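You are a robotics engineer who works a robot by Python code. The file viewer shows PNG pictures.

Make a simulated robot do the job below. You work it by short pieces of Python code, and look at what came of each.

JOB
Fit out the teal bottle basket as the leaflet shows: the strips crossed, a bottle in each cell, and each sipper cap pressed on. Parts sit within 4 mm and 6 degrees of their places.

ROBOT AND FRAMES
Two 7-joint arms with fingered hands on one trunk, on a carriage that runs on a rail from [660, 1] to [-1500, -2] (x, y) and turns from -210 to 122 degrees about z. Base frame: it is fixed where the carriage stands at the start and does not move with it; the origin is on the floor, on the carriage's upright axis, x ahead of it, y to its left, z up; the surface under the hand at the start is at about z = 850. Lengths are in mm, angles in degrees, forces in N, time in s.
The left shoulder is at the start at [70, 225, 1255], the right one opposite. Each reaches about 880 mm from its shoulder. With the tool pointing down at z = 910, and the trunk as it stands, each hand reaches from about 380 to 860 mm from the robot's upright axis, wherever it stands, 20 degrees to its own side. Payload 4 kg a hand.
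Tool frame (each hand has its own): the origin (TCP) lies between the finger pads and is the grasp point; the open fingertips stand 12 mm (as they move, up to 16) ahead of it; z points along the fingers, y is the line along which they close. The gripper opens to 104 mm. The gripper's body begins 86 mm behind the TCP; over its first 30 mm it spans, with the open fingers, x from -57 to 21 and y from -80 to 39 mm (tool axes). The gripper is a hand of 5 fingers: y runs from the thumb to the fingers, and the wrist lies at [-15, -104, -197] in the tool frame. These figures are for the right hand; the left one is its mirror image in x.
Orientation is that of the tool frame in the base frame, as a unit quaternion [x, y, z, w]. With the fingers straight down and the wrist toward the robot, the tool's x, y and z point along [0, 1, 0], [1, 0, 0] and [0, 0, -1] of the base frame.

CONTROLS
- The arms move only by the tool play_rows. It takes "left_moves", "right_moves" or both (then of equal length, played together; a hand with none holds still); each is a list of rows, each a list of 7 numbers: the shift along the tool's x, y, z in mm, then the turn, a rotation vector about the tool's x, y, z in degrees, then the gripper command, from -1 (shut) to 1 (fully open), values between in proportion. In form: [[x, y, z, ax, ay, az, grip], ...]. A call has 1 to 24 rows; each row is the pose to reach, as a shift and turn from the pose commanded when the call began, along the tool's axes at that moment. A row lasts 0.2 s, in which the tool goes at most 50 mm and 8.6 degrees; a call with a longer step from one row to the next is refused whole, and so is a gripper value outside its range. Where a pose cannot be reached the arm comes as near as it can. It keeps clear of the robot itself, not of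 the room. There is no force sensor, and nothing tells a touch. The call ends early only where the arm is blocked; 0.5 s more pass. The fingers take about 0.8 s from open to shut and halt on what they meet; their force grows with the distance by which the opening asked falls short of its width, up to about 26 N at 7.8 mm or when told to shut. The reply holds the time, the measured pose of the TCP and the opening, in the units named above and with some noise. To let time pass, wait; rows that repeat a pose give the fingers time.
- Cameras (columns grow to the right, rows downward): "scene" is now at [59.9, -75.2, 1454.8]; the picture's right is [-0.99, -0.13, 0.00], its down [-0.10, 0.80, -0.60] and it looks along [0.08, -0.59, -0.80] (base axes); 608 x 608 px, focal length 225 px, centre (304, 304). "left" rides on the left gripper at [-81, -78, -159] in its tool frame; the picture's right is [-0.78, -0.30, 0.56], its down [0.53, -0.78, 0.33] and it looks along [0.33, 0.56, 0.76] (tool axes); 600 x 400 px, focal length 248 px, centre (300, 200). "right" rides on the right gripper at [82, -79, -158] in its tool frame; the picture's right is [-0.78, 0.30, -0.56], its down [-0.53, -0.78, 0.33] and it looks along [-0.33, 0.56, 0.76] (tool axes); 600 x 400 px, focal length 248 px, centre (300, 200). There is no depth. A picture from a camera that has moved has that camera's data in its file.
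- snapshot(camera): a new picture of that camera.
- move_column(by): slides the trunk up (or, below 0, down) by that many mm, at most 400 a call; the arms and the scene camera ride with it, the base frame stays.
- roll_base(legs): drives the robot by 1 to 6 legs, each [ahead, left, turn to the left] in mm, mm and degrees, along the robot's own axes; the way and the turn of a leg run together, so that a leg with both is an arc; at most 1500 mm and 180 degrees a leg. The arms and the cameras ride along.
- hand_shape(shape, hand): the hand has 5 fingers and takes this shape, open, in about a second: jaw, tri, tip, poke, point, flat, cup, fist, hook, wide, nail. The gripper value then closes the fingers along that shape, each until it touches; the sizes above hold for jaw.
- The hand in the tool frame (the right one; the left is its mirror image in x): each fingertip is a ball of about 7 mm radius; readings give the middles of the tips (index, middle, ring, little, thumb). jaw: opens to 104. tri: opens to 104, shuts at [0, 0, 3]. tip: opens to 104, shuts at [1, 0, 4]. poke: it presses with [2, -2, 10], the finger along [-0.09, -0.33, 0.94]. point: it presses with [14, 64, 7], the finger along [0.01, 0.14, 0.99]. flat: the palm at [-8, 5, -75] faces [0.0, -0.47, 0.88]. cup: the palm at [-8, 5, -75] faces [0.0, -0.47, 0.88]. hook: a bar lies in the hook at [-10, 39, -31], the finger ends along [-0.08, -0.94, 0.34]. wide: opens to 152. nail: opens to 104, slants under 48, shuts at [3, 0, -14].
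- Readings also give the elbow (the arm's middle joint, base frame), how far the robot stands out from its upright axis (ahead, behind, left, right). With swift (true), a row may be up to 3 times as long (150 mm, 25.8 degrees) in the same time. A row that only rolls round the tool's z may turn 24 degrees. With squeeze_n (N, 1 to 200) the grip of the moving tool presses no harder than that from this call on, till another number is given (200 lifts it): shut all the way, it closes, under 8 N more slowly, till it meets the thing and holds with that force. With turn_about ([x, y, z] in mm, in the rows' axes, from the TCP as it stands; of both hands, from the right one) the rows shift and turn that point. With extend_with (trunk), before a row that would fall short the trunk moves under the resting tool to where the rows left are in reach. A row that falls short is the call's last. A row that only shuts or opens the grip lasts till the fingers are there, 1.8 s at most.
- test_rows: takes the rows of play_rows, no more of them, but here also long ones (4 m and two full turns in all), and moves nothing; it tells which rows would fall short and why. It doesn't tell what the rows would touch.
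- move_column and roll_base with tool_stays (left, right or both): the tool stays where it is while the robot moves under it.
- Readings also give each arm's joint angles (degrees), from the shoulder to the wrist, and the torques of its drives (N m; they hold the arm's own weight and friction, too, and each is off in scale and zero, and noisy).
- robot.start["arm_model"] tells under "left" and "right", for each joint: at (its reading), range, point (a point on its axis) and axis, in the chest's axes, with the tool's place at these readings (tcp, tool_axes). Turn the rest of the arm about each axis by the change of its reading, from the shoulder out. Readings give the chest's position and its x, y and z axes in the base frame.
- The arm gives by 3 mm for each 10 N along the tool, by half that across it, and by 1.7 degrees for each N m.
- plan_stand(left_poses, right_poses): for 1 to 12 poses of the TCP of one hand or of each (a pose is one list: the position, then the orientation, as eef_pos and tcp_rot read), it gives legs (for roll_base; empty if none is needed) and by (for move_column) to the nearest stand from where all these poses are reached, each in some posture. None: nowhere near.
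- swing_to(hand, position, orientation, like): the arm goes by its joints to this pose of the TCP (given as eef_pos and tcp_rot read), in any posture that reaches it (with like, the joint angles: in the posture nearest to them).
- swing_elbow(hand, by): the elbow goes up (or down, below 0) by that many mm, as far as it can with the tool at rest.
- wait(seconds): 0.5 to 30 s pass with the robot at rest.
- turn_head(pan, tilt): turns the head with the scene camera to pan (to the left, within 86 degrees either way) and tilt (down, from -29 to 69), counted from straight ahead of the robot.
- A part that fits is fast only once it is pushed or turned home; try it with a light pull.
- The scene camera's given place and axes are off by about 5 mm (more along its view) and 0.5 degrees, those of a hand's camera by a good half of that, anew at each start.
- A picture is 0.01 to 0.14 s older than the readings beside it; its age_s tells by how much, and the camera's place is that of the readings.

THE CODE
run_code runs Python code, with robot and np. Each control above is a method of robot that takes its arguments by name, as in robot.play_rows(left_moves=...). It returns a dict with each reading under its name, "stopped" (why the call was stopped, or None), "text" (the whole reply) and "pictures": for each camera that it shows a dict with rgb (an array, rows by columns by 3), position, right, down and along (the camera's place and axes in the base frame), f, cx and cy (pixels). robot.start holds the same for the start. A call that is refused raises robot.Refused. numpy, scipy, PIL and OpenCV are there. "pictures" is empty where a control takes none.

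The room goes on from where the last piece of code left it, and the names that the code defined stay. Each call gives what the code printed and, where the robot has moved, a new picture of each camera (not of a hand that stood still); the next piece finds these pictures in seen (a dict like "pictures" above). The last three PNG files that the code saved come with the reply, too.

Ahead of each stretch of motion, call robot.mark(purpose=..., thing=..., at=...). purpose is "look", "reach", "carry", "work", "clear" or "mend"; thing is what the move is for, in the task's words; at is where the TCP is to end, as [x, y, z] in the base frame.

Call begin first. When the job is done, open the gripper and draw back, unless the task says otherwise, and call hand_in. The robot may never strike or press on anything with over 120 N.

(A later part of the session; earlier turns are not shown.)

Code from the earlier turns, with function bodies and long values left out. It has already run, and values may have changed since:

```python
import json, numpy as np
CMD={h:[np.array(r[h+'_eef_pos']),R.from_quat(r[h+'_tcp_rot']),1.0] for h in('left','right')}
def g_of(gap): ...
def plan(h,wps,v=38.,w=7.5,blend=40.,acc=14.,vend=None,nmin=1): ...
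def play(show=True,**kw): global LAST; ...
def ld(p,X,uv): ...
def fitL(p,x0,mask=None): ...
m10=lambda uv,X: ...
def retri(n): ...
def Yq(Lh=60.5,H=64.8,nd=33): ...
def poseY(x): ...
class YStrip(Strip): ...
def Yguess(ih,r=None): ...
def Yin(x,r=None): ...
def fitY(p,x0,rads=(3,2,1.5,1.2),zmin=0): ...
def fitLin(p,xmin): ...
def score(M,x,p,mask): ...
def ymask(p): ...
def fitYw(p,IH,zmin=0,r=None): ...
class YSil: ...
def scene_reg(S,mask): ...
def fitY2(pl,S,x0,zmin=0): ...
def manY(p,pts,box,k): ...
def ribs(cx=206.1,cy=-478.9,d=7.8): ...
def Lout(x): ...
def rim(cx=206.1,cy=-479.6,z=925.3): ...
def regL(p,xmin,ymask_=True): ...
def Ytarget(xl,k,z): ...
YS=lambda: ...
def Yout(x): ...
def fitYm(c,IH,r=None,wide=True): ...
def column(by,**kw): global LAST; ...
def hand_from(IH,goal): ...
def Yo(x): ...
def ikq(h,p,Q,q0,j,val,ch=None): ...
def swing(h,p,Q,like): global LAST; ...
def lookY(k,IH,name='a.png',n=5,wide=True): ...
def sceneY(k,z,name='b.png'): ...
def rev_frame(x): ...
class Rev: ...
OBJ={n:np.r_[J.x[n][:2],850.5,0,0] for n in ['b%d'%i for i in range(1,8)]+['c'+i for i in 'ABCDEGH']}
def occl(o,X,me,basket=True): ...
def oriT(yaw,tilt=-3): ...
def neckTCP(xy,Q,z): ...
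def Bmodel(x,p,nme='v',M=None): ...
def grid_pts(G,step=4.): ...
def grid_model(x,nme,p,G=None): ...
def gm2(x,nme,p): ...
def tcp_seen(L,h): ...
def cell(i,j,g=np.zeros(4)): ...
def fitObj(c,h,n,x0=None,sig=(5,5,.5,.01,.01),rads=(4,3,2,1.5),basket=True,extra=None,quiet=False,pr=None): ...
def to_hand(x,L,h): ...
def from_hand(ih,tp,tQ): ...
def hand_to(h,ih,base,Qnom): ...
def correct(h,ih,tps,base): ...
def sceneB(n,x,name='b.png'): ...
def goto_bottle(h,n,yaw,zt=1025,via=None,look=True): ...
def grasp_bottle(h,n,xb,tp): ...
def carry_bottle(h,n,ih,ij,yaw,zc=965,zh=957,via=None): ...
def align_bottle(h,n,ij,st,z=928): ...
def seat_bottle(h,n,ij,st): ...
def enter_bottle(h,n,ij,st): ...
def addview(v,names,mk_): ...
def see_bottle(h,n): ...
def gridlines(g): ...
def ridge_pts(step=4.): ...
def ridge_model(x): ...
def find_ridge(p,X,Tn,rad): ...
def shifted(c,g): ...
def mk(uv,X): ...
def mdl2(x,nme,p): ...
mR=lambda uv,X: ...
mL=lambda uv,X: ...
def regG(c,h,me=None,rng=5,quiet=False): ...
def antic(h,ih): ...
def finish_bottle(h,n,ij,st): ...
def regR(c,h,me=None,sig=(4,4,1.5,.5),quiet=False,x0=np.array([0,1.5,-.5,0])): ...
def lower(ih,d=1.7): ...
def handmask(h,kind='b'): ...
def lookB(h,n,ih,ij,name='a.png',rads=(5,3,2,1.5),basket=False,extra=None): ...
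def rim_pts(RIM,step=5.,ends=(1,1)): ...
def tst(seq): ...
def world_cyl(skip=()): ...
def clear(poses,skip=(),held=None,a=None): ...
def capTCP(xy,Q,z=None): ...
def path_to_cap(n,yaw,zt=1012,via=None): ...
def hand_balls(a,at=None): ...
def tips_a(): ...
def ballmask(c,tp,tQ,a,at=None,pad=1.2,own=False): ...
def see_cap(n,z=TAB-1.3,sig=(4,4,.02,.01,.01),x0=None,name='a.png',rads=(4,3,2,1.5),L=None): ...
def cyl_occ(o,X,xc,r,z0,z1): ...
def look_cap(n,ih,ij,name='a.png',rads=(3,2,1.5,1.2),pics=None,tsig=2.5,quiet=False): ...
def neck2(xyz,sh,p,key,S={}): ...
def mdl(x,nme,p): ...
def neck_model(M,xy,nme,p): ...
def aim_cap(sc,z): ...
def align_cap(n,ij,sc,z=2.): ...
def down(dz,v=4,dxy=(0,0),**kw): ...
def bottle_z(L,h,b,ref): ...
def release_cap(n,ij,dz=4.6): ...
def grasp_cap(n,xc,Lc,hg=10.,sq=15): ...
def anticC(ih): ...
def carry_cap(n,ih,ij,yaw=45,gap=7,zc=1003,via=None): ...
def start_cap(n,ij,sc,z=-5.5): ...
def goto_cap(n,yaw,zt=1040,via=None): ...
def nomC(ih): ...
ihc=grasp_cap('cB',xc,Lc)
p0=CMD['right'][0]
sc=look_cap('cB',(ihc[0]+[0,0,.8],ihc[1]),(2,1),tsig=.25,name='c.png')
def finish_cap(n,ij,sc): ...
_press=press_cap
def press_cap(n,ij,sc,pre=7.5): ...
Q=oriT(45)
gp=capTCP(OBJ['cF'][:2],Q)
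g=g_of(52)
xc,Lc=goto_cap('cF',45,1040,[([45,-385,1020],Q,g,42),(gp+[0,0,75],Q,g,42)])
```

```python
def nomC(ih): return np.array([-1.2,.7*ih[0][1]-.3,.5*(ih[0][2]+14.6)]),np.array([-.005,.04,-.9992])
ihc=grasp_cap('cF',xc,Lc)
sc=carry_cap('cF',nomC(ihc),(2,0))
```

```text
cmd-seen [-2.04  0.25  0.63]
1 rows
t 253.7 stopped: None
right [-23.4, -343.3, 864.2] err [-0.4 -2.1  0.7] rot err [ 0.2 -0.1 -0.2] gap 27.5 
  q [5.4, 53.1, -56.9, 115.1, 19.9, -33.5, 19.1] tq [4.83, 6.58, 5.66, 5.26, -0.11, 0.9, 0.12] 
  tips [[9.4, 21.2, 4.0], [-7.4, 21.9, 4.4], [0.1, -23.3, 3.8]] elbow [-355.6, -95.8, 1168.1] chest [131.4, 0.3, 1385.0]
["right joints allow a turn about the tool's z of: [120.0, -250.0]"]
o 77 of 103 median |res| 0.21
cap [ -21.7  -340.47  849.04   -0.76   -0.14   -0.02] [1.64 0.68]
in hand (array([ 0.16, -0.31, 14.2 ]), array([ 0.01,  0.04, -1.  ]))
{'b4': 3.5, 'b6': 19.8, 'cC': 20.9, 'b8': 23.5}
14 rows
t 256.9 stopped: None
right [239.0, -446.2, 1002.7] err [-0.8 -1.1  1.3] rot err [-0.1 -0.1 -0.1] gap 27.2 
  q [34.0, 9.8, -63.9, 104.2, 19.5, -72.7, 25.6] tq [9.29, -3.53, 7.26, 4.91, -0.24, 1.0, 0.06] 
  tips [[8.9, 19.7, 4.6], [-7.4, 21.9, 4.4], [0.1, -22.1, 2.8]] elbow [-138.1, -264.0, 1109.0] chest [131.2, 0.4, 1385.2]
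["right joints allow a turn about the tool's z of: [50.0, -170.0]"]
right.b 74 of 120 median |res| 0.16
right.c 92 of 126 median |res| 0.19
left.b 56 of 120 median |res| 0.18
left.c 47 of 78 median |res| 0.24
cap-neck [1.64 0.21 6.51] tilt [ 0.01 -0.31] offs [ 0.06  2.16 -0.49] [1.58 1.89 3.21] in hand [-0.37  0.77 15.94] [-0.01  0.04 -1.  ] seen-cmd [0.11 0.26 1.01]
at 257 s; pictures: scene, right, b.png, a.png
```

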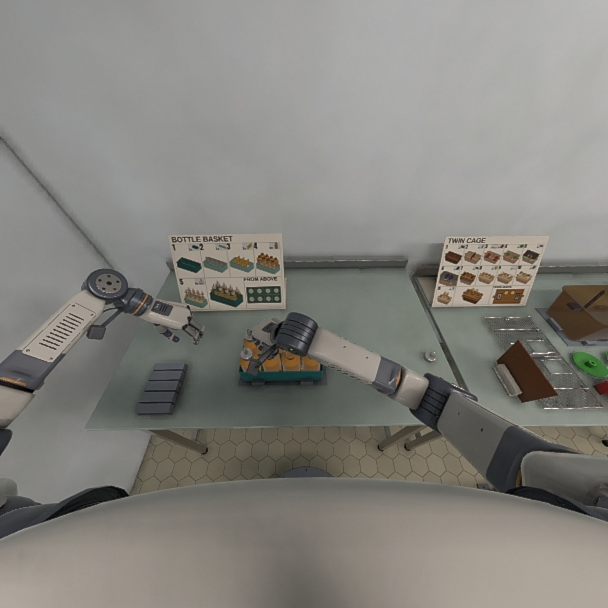

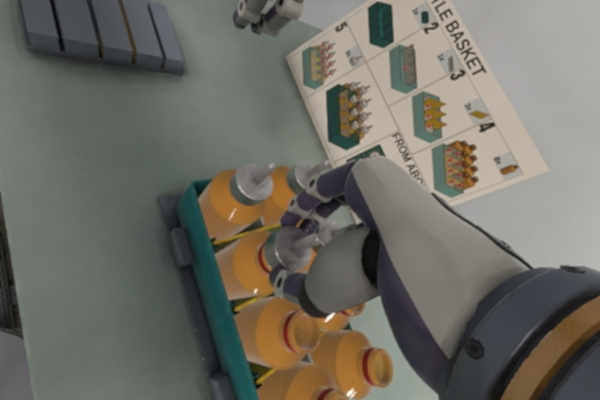

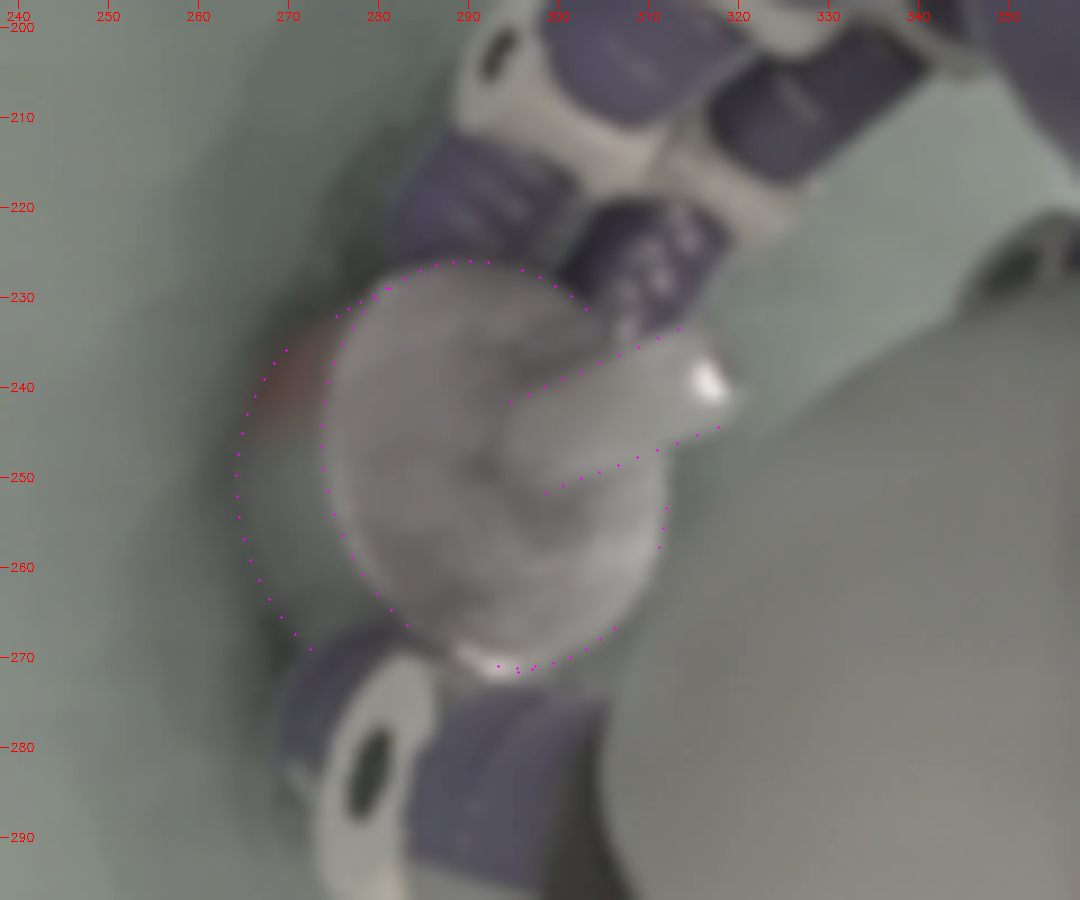

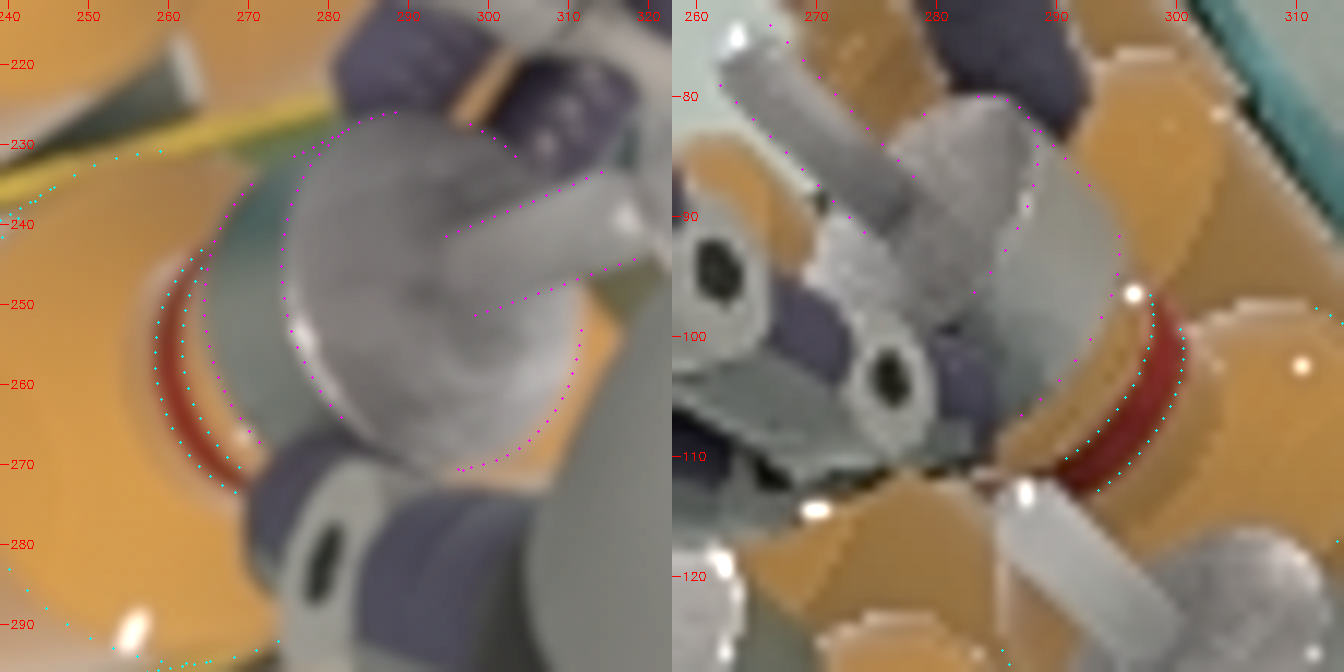

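```python
s2,ok=finish_cap('cF',(2,0),sc)
```

```text
right.b 37 of 120 median |res| 0.49
right.c 90 of 126 median |res| 0.2
left.b 45 of 120 median |res| 0.33
left.c 51 of 77 median |res| 0.27
cap-neck [-2.13  0.13 -6.24] tilt [0.39 0.12] offs [ 0.65  2.82 -0.65] [2.07 2.14 3.43] in hand [-0.04  0.06 16.09] [-0.01  0.04 -1.  ] seen-cmd [-1.1   0.31  0.3 ]
on False err [-1.3  0.1  1.2]
at 258 s; pictures: scene, right, a.png
```

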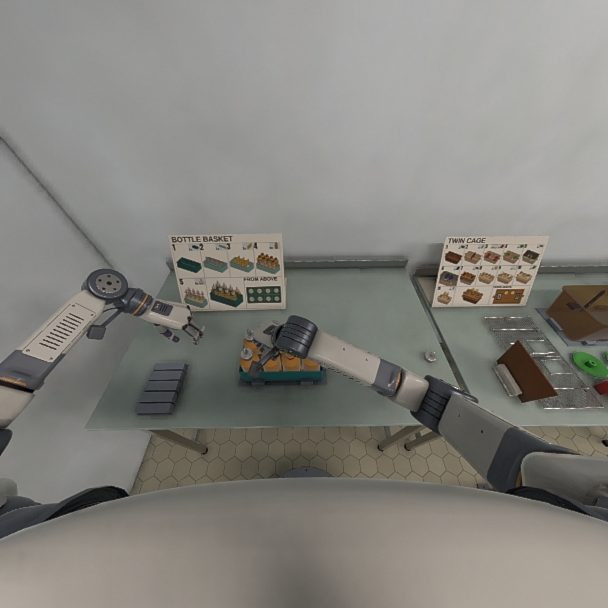

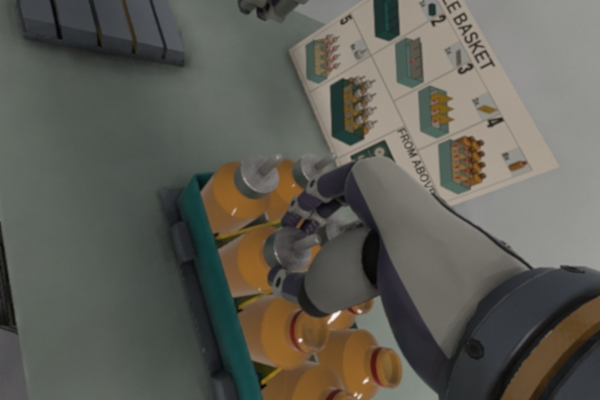

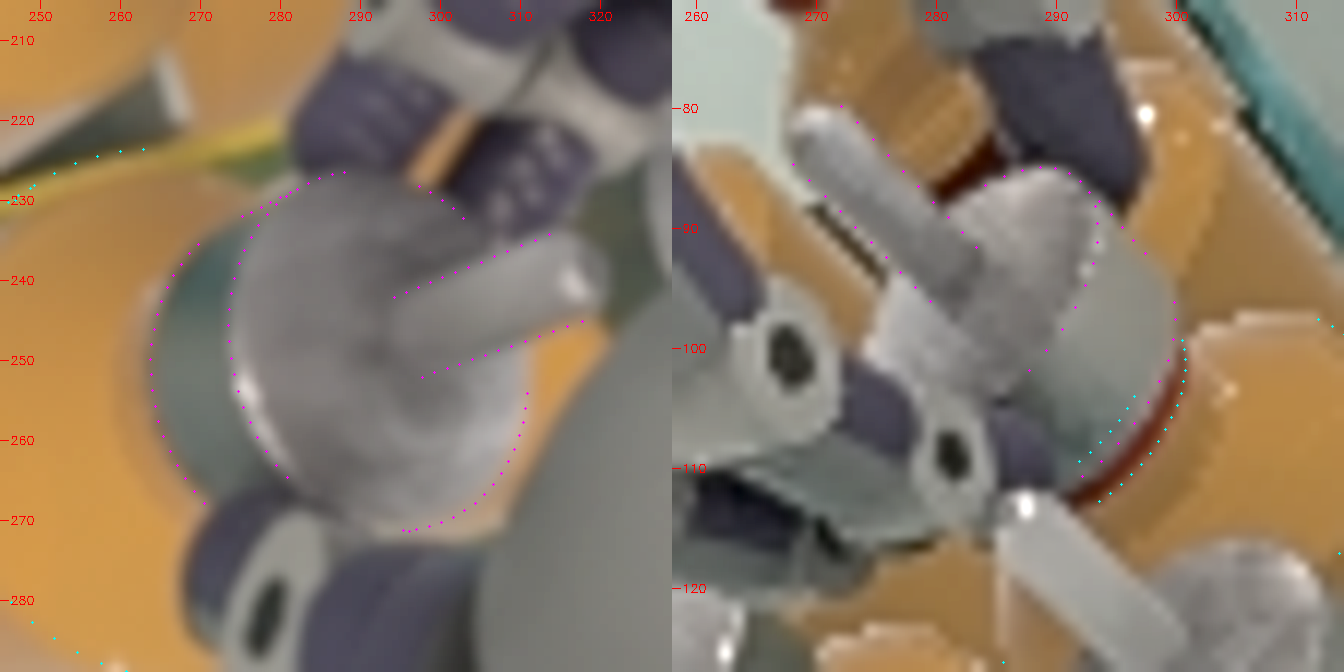

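```python
s2['off'][:2]=[-.4,0]
s2,ok=press_cap('cF',(2,0),s2)
```

```text
t  None err [ 1.2 -1.4  7.2] gap 27.8 tips [[8.8, 19.9, 2.8], [-8.9, 20.2, 2.6], [1.1, -22.4, 2.5]] tq [5.95, -1.46, 2.03, 2.81, 0.23, -0.15, 0.09]
cap-neck [ -0.02   0.02 -12.6 ] tilt [-0.29  0.14] offs [0.13 1.8  0.23] [1.6  2.39 2.4 ] in hand [-0.09 -0.48 14.2 ] [-0.01  0.04 -1.  ] seen-cmd [ 0.65 -1.12  7.15]
give 6.865966770506201
t  None err [-0.5 -0.5  0.1] gap 26.6 tips [[8.8, 19.9, 2.8], [-7.9, 21.0, 4.3], [1.1, -22.4, 2.5]] tq [9.65, -3.68, 6.92, 5.88, -0.22, 0.88, 0.16]
cap-neck [ -0.48  -0.09 -13.14] tilt [0.16 0.15] offs [-0.67  3.88  5.85] [0.8  0.91 3.89] in hand [ 0.24 -0.73 14.48] [-0.01  0.04 -1.  ] seen-cmd [-0.59  0.35  0.65]
holds True rise of hand 5.370240599024555
at 260 s; pictures: scene, a.png, b.png
```

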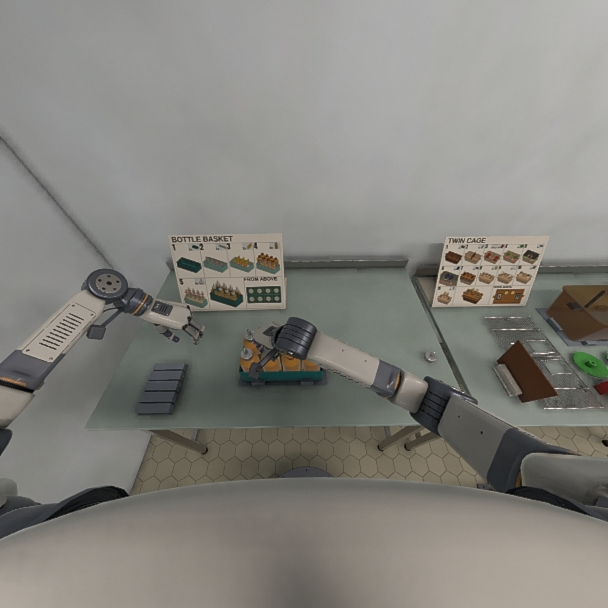

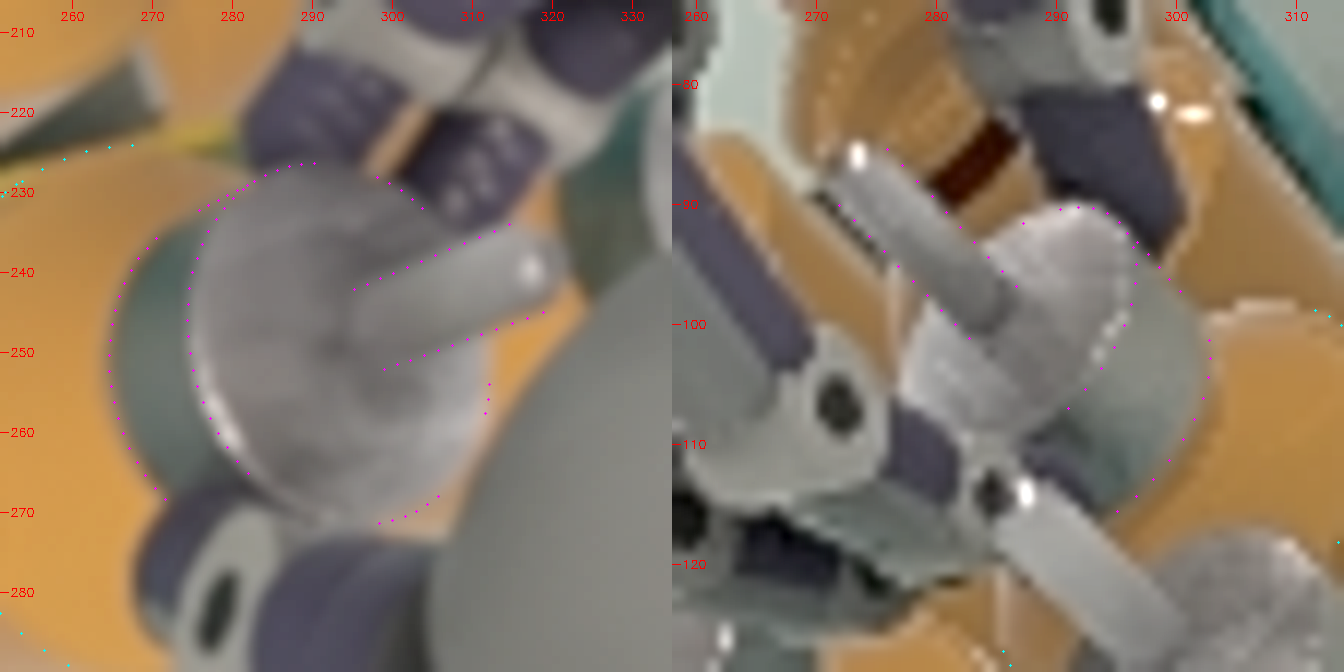

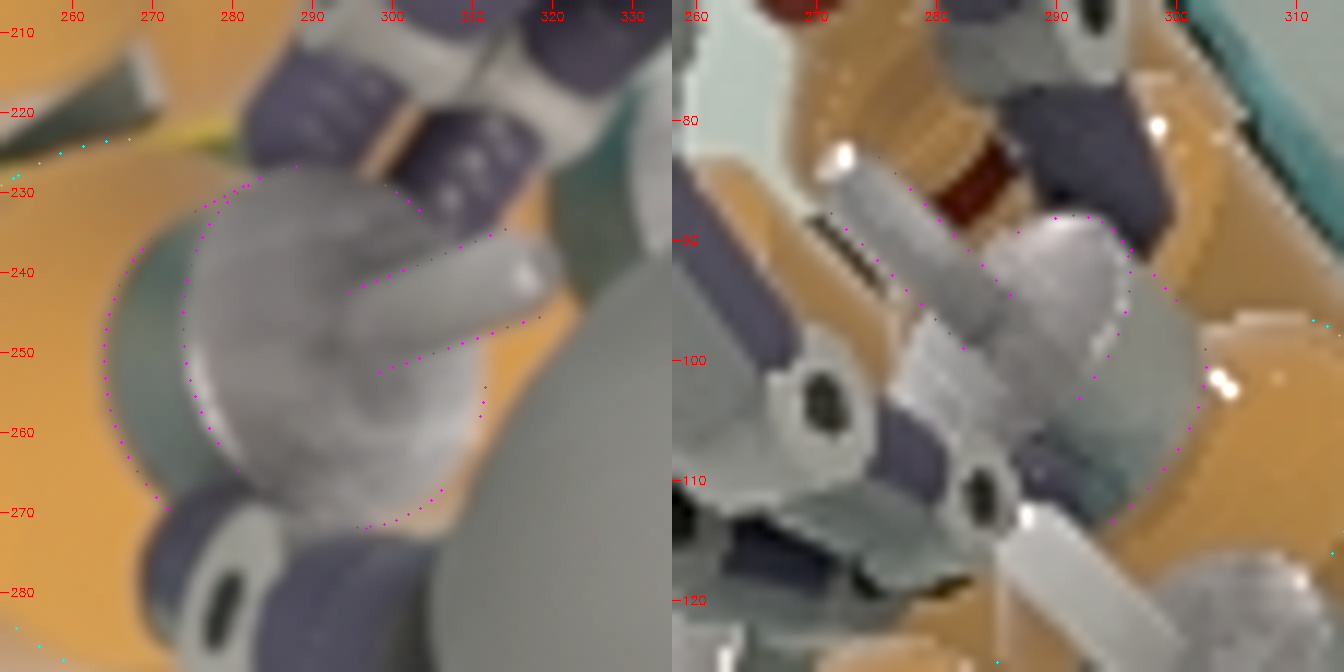

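```python
release_cap('cF',(2,0),5.0)
Q=oriT(45);gp=capTCP(OBJ['cD'][:2],Q);g=g_of(52)
xc,Lc=goto_cap('cD',45,1040,[([35,-450,1020],Q,g,42),(gp+[0,0,75],Q,g,42)])
```

```text
released, err [-0.4 -0.2  3.1] 50.5
{'cF': 5.7, 'cE': 6.9, 'b4': 8.0, 'cD': 8.8}
15 rows
t 265.4 stopped: None
right [-90.5, -451.5, 885.6] err [-0.1  0.  -0.9] rot err [ 0.2 -0.1 -0.2] gap 51.9 
  q [17.4, 54.2, -51.8, 101.8, 55.2, -32.9, -9.7] tq [7.17, 9.15, 8.41, 4.35, -0.06, 1.12, 0.13] 
  tips [[9.0, 33.0, 3.0], [-7.4, 32.6, 3.0], [0.1, -34.0, 3.1]] elbow [-362.1, -140.8, 1189.5] chest [131.5, -0.8, 1384.4]
["right joints allow a turn about the tool's z of: [150.0, -190.0]"]
o 79 of 93 median |res| 0.14
cap [ -89.75 -452.5   849.17    0.     -0.      0.08] [ 0.3  -0.61]
at 265 s; pictures: scene, right, a.png
```

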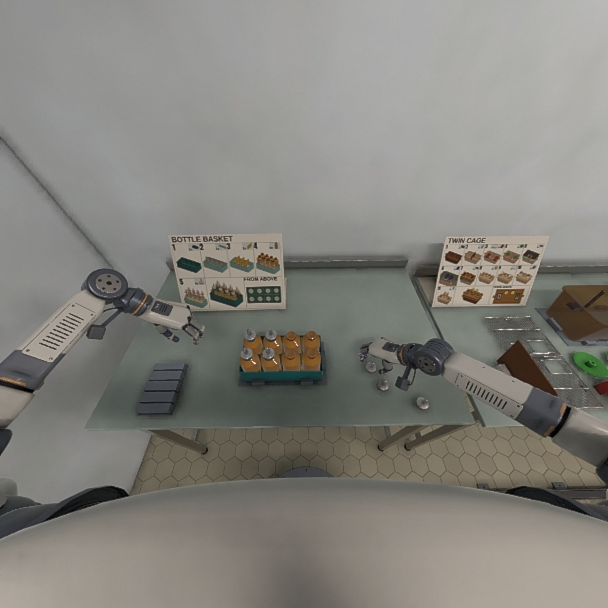

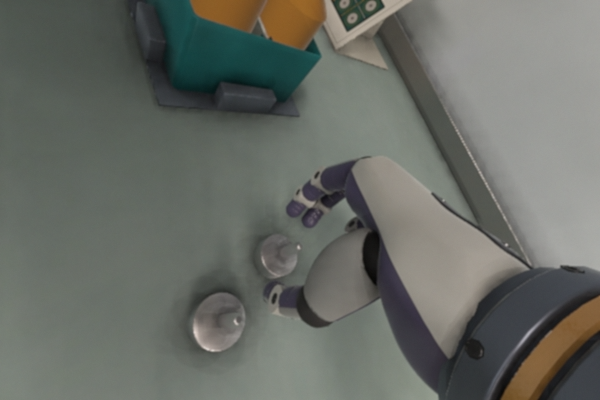

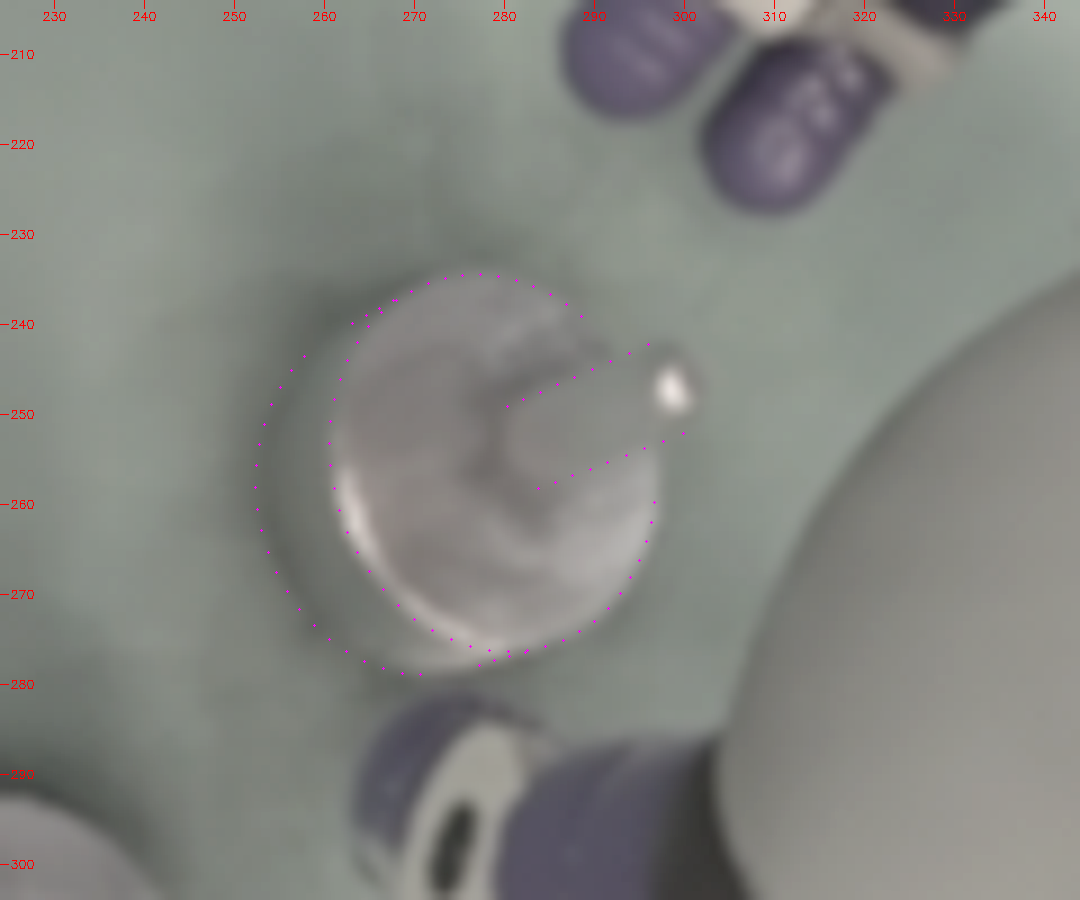

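```python
_grasp=grasp_cap
def grasp_cap(n,xc,Lc):
    tp,_=tcp_seen(Lc,'right');e=(CMD['right'][0]-tp)[2];return _grasp(n,xc,Lc,hg=9.7-.6*(e+.8))
ihc=grasp_cap('cD',xc,Lc)
sc=carry_cap('cD',nomC(ihc),(1,1))
```

```text
cmd-seen [-0.97  0.07 -0.13]
1 rows
t 268.2 stopped: None
right [-89.9, -453.3, 863.9] err [-0.3 -0.5  1.9] rot err [ 0.1 -0.1 -0.2] gap 29.2 
  q [17.3, 52.0, -53.0, 97.6, 55.8, -30.5, -12.4] tq [7.11, 7.85, 7.77, 4.18, 0.13, 1.09, 0.04] 
  tips [[9.2, 20.4, 3.5], [-9.0, 19.8, 2.6], [1.1, -23.0, 2.3]] elbow [-354.3, -140.8, 1175.1] chest [131.4, -0.8, 1384.3]
["right joints allow a turn about the tool's z of: [140.0, -180.0]"]
o 75 of 104 median |res| 0.2
cap [ -90.98 -453.04  849.18   -0.92    0.62   -0.06] [-0.93 -1.15]
in hand (array([ 0.84, -1.26, 12.48]), array([ 0.02,  0.05, -1.  ]))
{'b3': 3.5, 'cE': 14.6, 'cB': 19.2, 'b5': 19.6}
13 rows
t 271.3 stopped: None
right [177.9, -507.6, 1001.2] err [ 0.2 -0.5  0.6] rot err [ 0.1 -0.2 -0.2] gap 28.6 
  q [37.4, 17.0, -58.4, 100.1, 30.1, -66.8, 17.0] tq [10.44, -1.38, 7.68, 5.71, -0.27, 1.16, 0.11] 
  tips [[9.2, 20.4, 3.5], [-7.5, 18.9, 3.1], [0.7, -22.6, 2.1]] elbow [-179.9, -273.7, 1126.9] chest [132.0, -0.2, 1384.0]
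["right joints allow a turn about the tool's z of: [80.0, -180.0]"]
right.b 62 of 120 median |res| 0.23
right.c 83 of 127 median |res| 0.2
left.b 65 of 120 median |res| 0.1
left.c 46 of 67 median |res| 0.24
cap-neck [2.16 1.44 6.08] tilt [-1.35  0.9 ] offs [ 0.77  2.16 -0.89] [-0.11 -0.47  1.53] in hand [-0.43 -0.1  15.38] [ 0.03  0.04 -1.  ] seen-cmd [1.51 1.37 0.49]
at 271 s; pictures: scene, right, b.png, a.png
```

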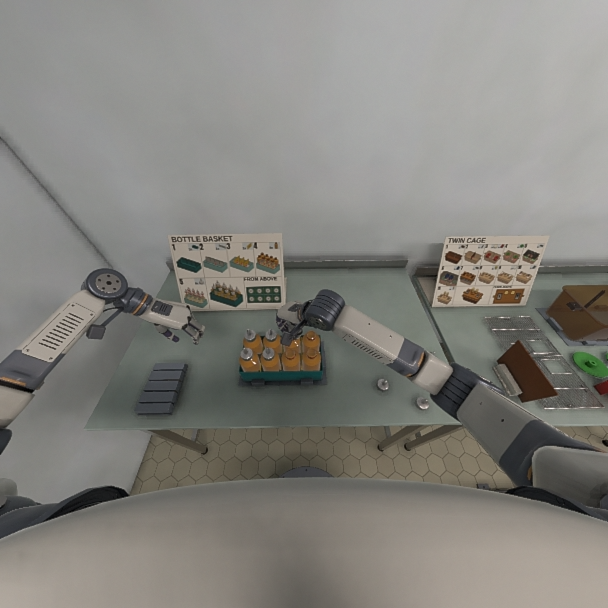

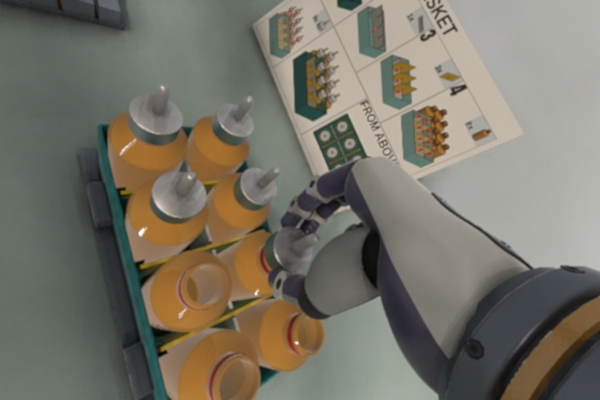

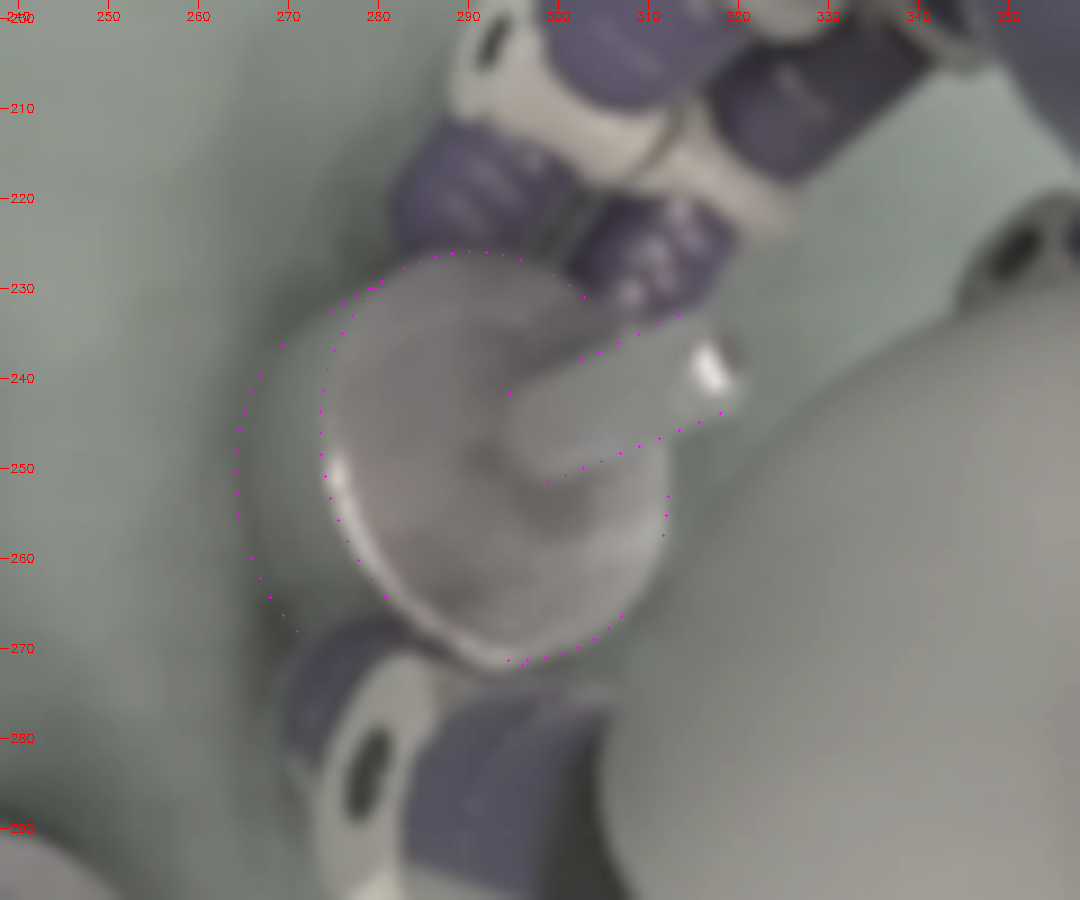

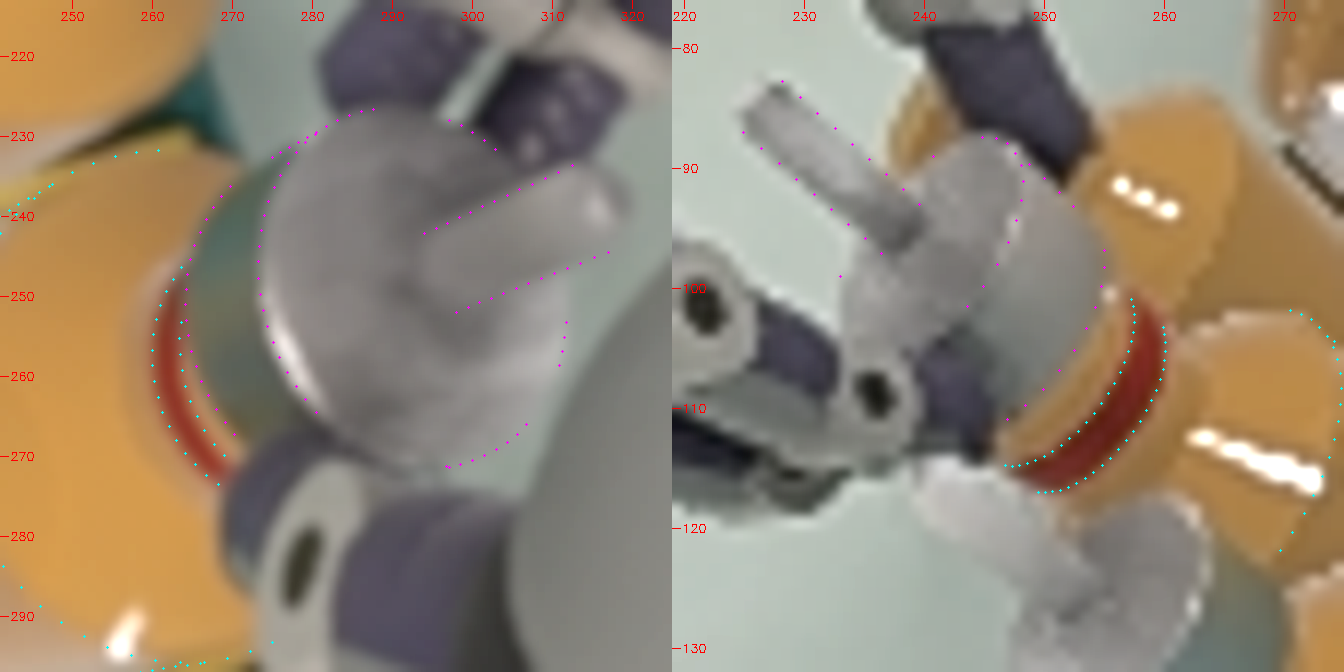

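```python
def start_cap(n,ij,sc,z=-5.5):
    pH,QH=aim_cap(sc,2.5);robot.mark(purpose="work",thing="sipper cap",at=(pH-[0,0,15.5]).tolist())
    r=play(right=plan('right',[(pH,QH,None,3.5),(pH-[0,0,2.5-z],QH,None,4.5)],blend=1,nmin=4),show=False)
    s=look_cap(n,sc['ih'],ij,name='c.png');ok=s['off'][2]<z+2.2 and np.abs(s['off'][:2]).max()<2.6 and np.abs(s['tilt']).max()<3.2
    s['off'][:2]=np.clip(s['off'][:2],-.8,.8)
    print('on',ok,'err',(np.array(r['right_eef_pos'])-CMD['right'][0]).round(1));return s,ok
s2,ok=finish_cap('cD',(1,1),sc)
```

```text
right.b 35 of 120 median |res| 0.22
right.c 75 of 124 median |res| 0.18
left.b 42 of 120 median |res| 0.1
left.c 46 of 65 median |res| 0.22
cap-neck [-0.08 -0.67 -5.02] tilt [-0.41  0.33] offs [-0.19  1.24  0.49] [-0.1  -0.4   1.26] in hand [-0.03 -0.67 14.25] [ 0.03  0.04 -1.  ] seen-cmd [ 0.67 -0.81  1.24]
on True err [-0.4 -3.4  1.3]
t  None err [ 0.5 -1.8  8. ] gap 29.1 tips [[8.7, 18.9, 3.0], [-8.9, 18.9, 2.1], [1.2, -24.1, 2.8]] tq [7.39, -0.01, 2.21, 2.16, 0.05, -0.52, 0.03]
cap-neck [  0.17  -0.12 -12.28] tilt [-0.62 -0.17] offs [ 0.11  1.39 -0.59] [-0.12  1.05  2.01] in hand [-0.33 -0.73 13.48] [ 0.03  0.03 -1.  ] seen-cmd [ 1.37 -0.32  7.52]
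give 6.501108693466245
t  None err [-1.7 -0.6 -0.6] gap 29.1 tips [[10.1, 18.3, 2.6], [-8.9, 18.9, 2.1], [1.2, -22.2, 3.4]] tq [10.64, -1.62, 7.67, 5.4, -0.09, 1.15, 0.17]
cap-neck [ -0.57   0.04 -12.8 ] tilt [-0.33 -0.17] offs [-1.26  2.74  3.42] [-0.57  0.59  5.  ] in hand [ 0.14 -1.28 12.77] [ 0.03  0.03 -1.  ] seen-cmd [-0.56  0.39 -1.2 ]
holds True rise of hand 2.7810587943200744
at 275 s; pictures: scene, right, c.png, a.png, b.png
```

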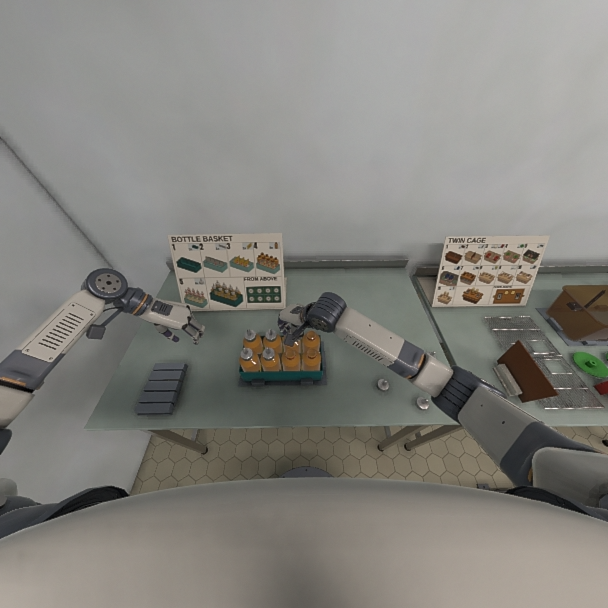

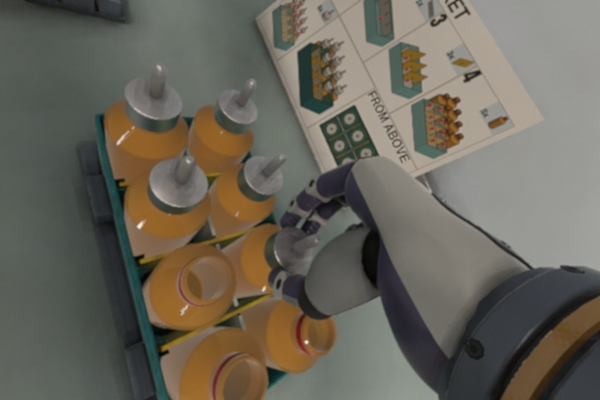

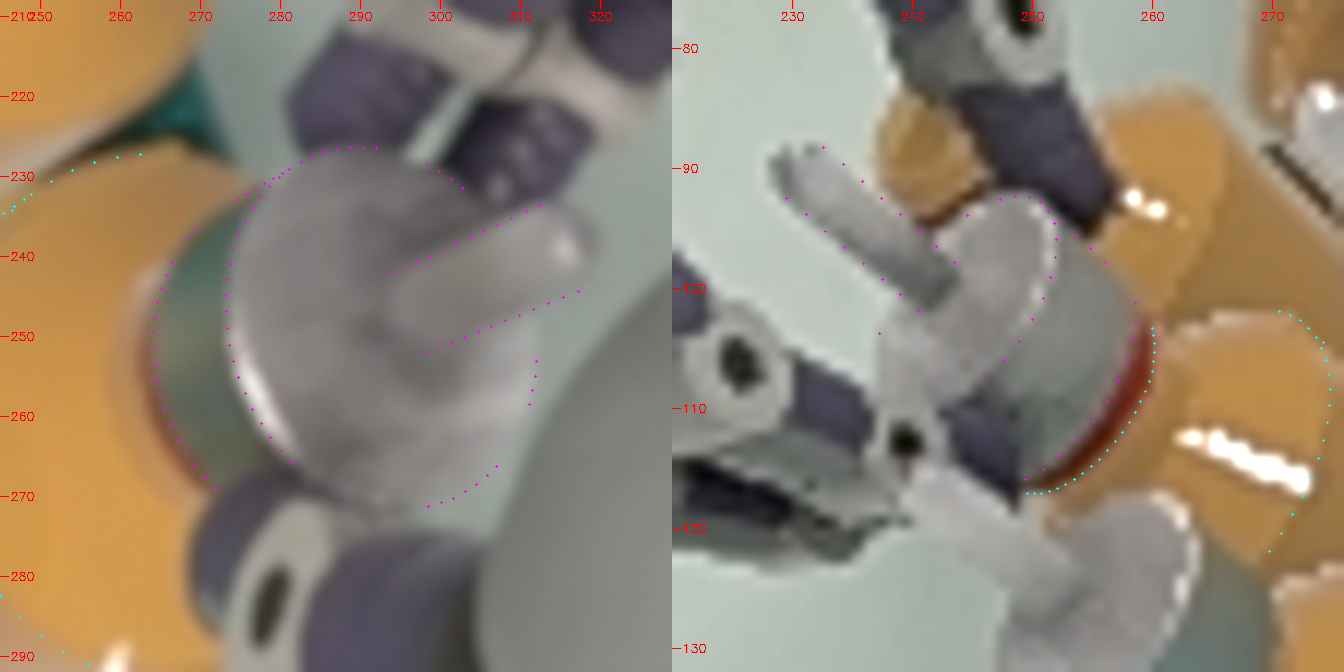

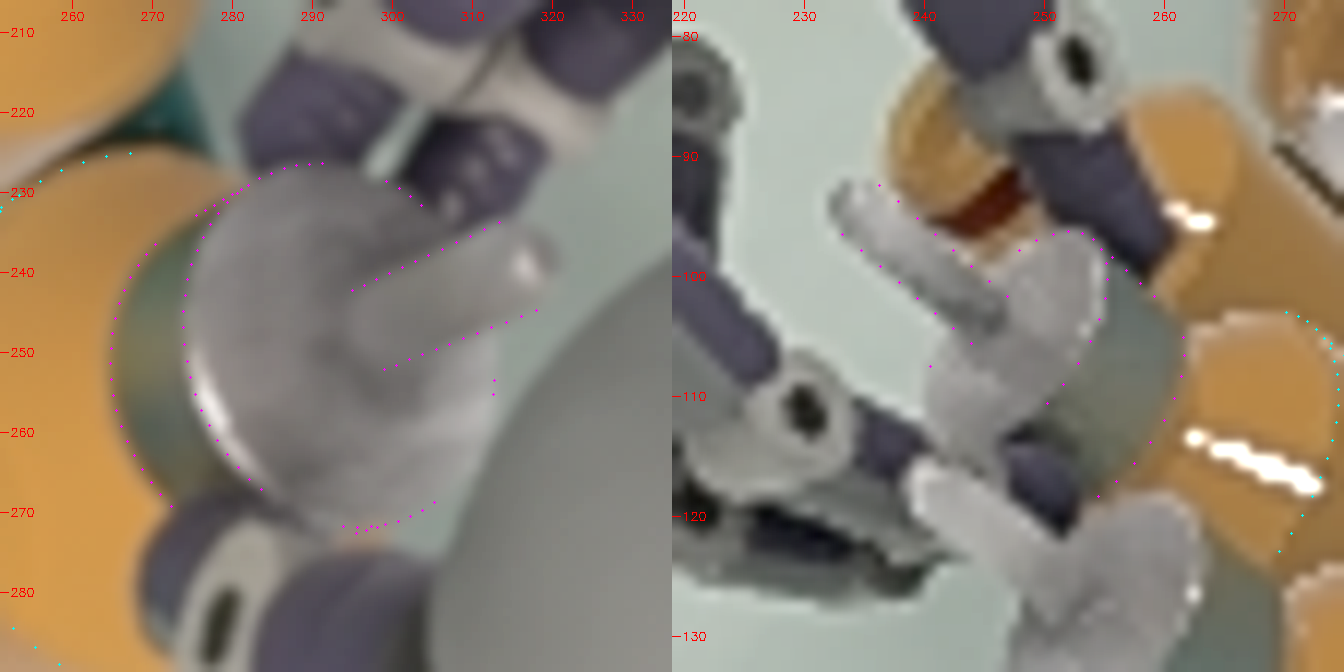

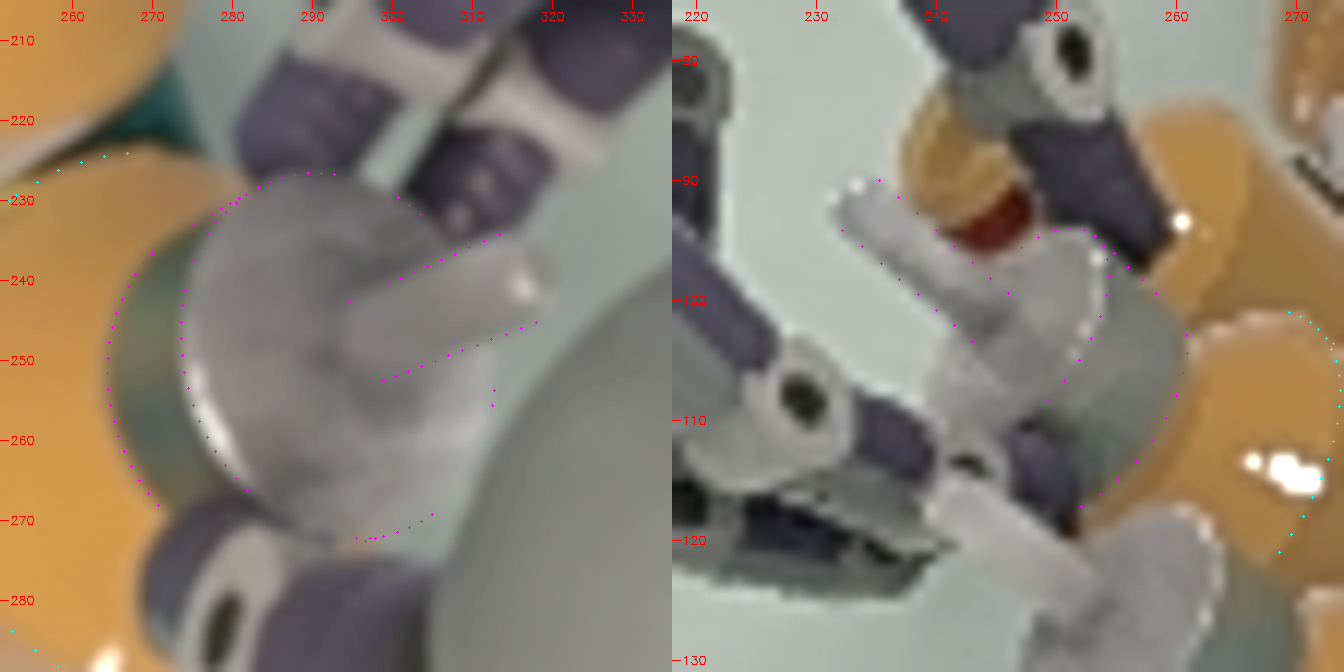

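```python
release_cap('cD',(1,1),4.2)
Q=oriT(45);gp=capTCP(OBJ['cE'][:2],Q);g=g_of(52)
xc,Lc=goto_cap('cE',45,1040,[([30,-450,1020],Q,g,42),(gp+[0,0,75],Q,g,42)])
```

```text
released, err [-0.2 -0.7  0.6] 50.7
{'cD': 6.9, 'cE': 8.8, 'b3': 9.2, 'cB': 11.5}
15 rows
t 280.5 stopped: None
right [-116.9, -392.3, 887.8] err [-0.6 -1.   1.3] rot err [-0.   0.1 -0.2] gap 51.4 
  q [9.2, 63.3, -51.6, 109.5, 50.1, -25.9, -3.7] tq [5.49, 10.09, 8.19, 3.99, 0.02, 1.05, 0.15] 
  tips [[9.2, 33.1, 3.8], [-8.3, 33.0, 4.5], [0.1, -33.6, 3.4]] elbow [-390.1, -102.3, 1223.7] chest [131.0, -0.2, 1384.4]
["right joints allow a turn about the tool's z of: [150.0, -220.0]"]
o 77 of 93 median |res| 0.24
cap [-116.13 -390.6   849.17   -0.     -0.      0.02] [-0.19  1.06]
at 280 s; pictures: scene, right, a.png
```

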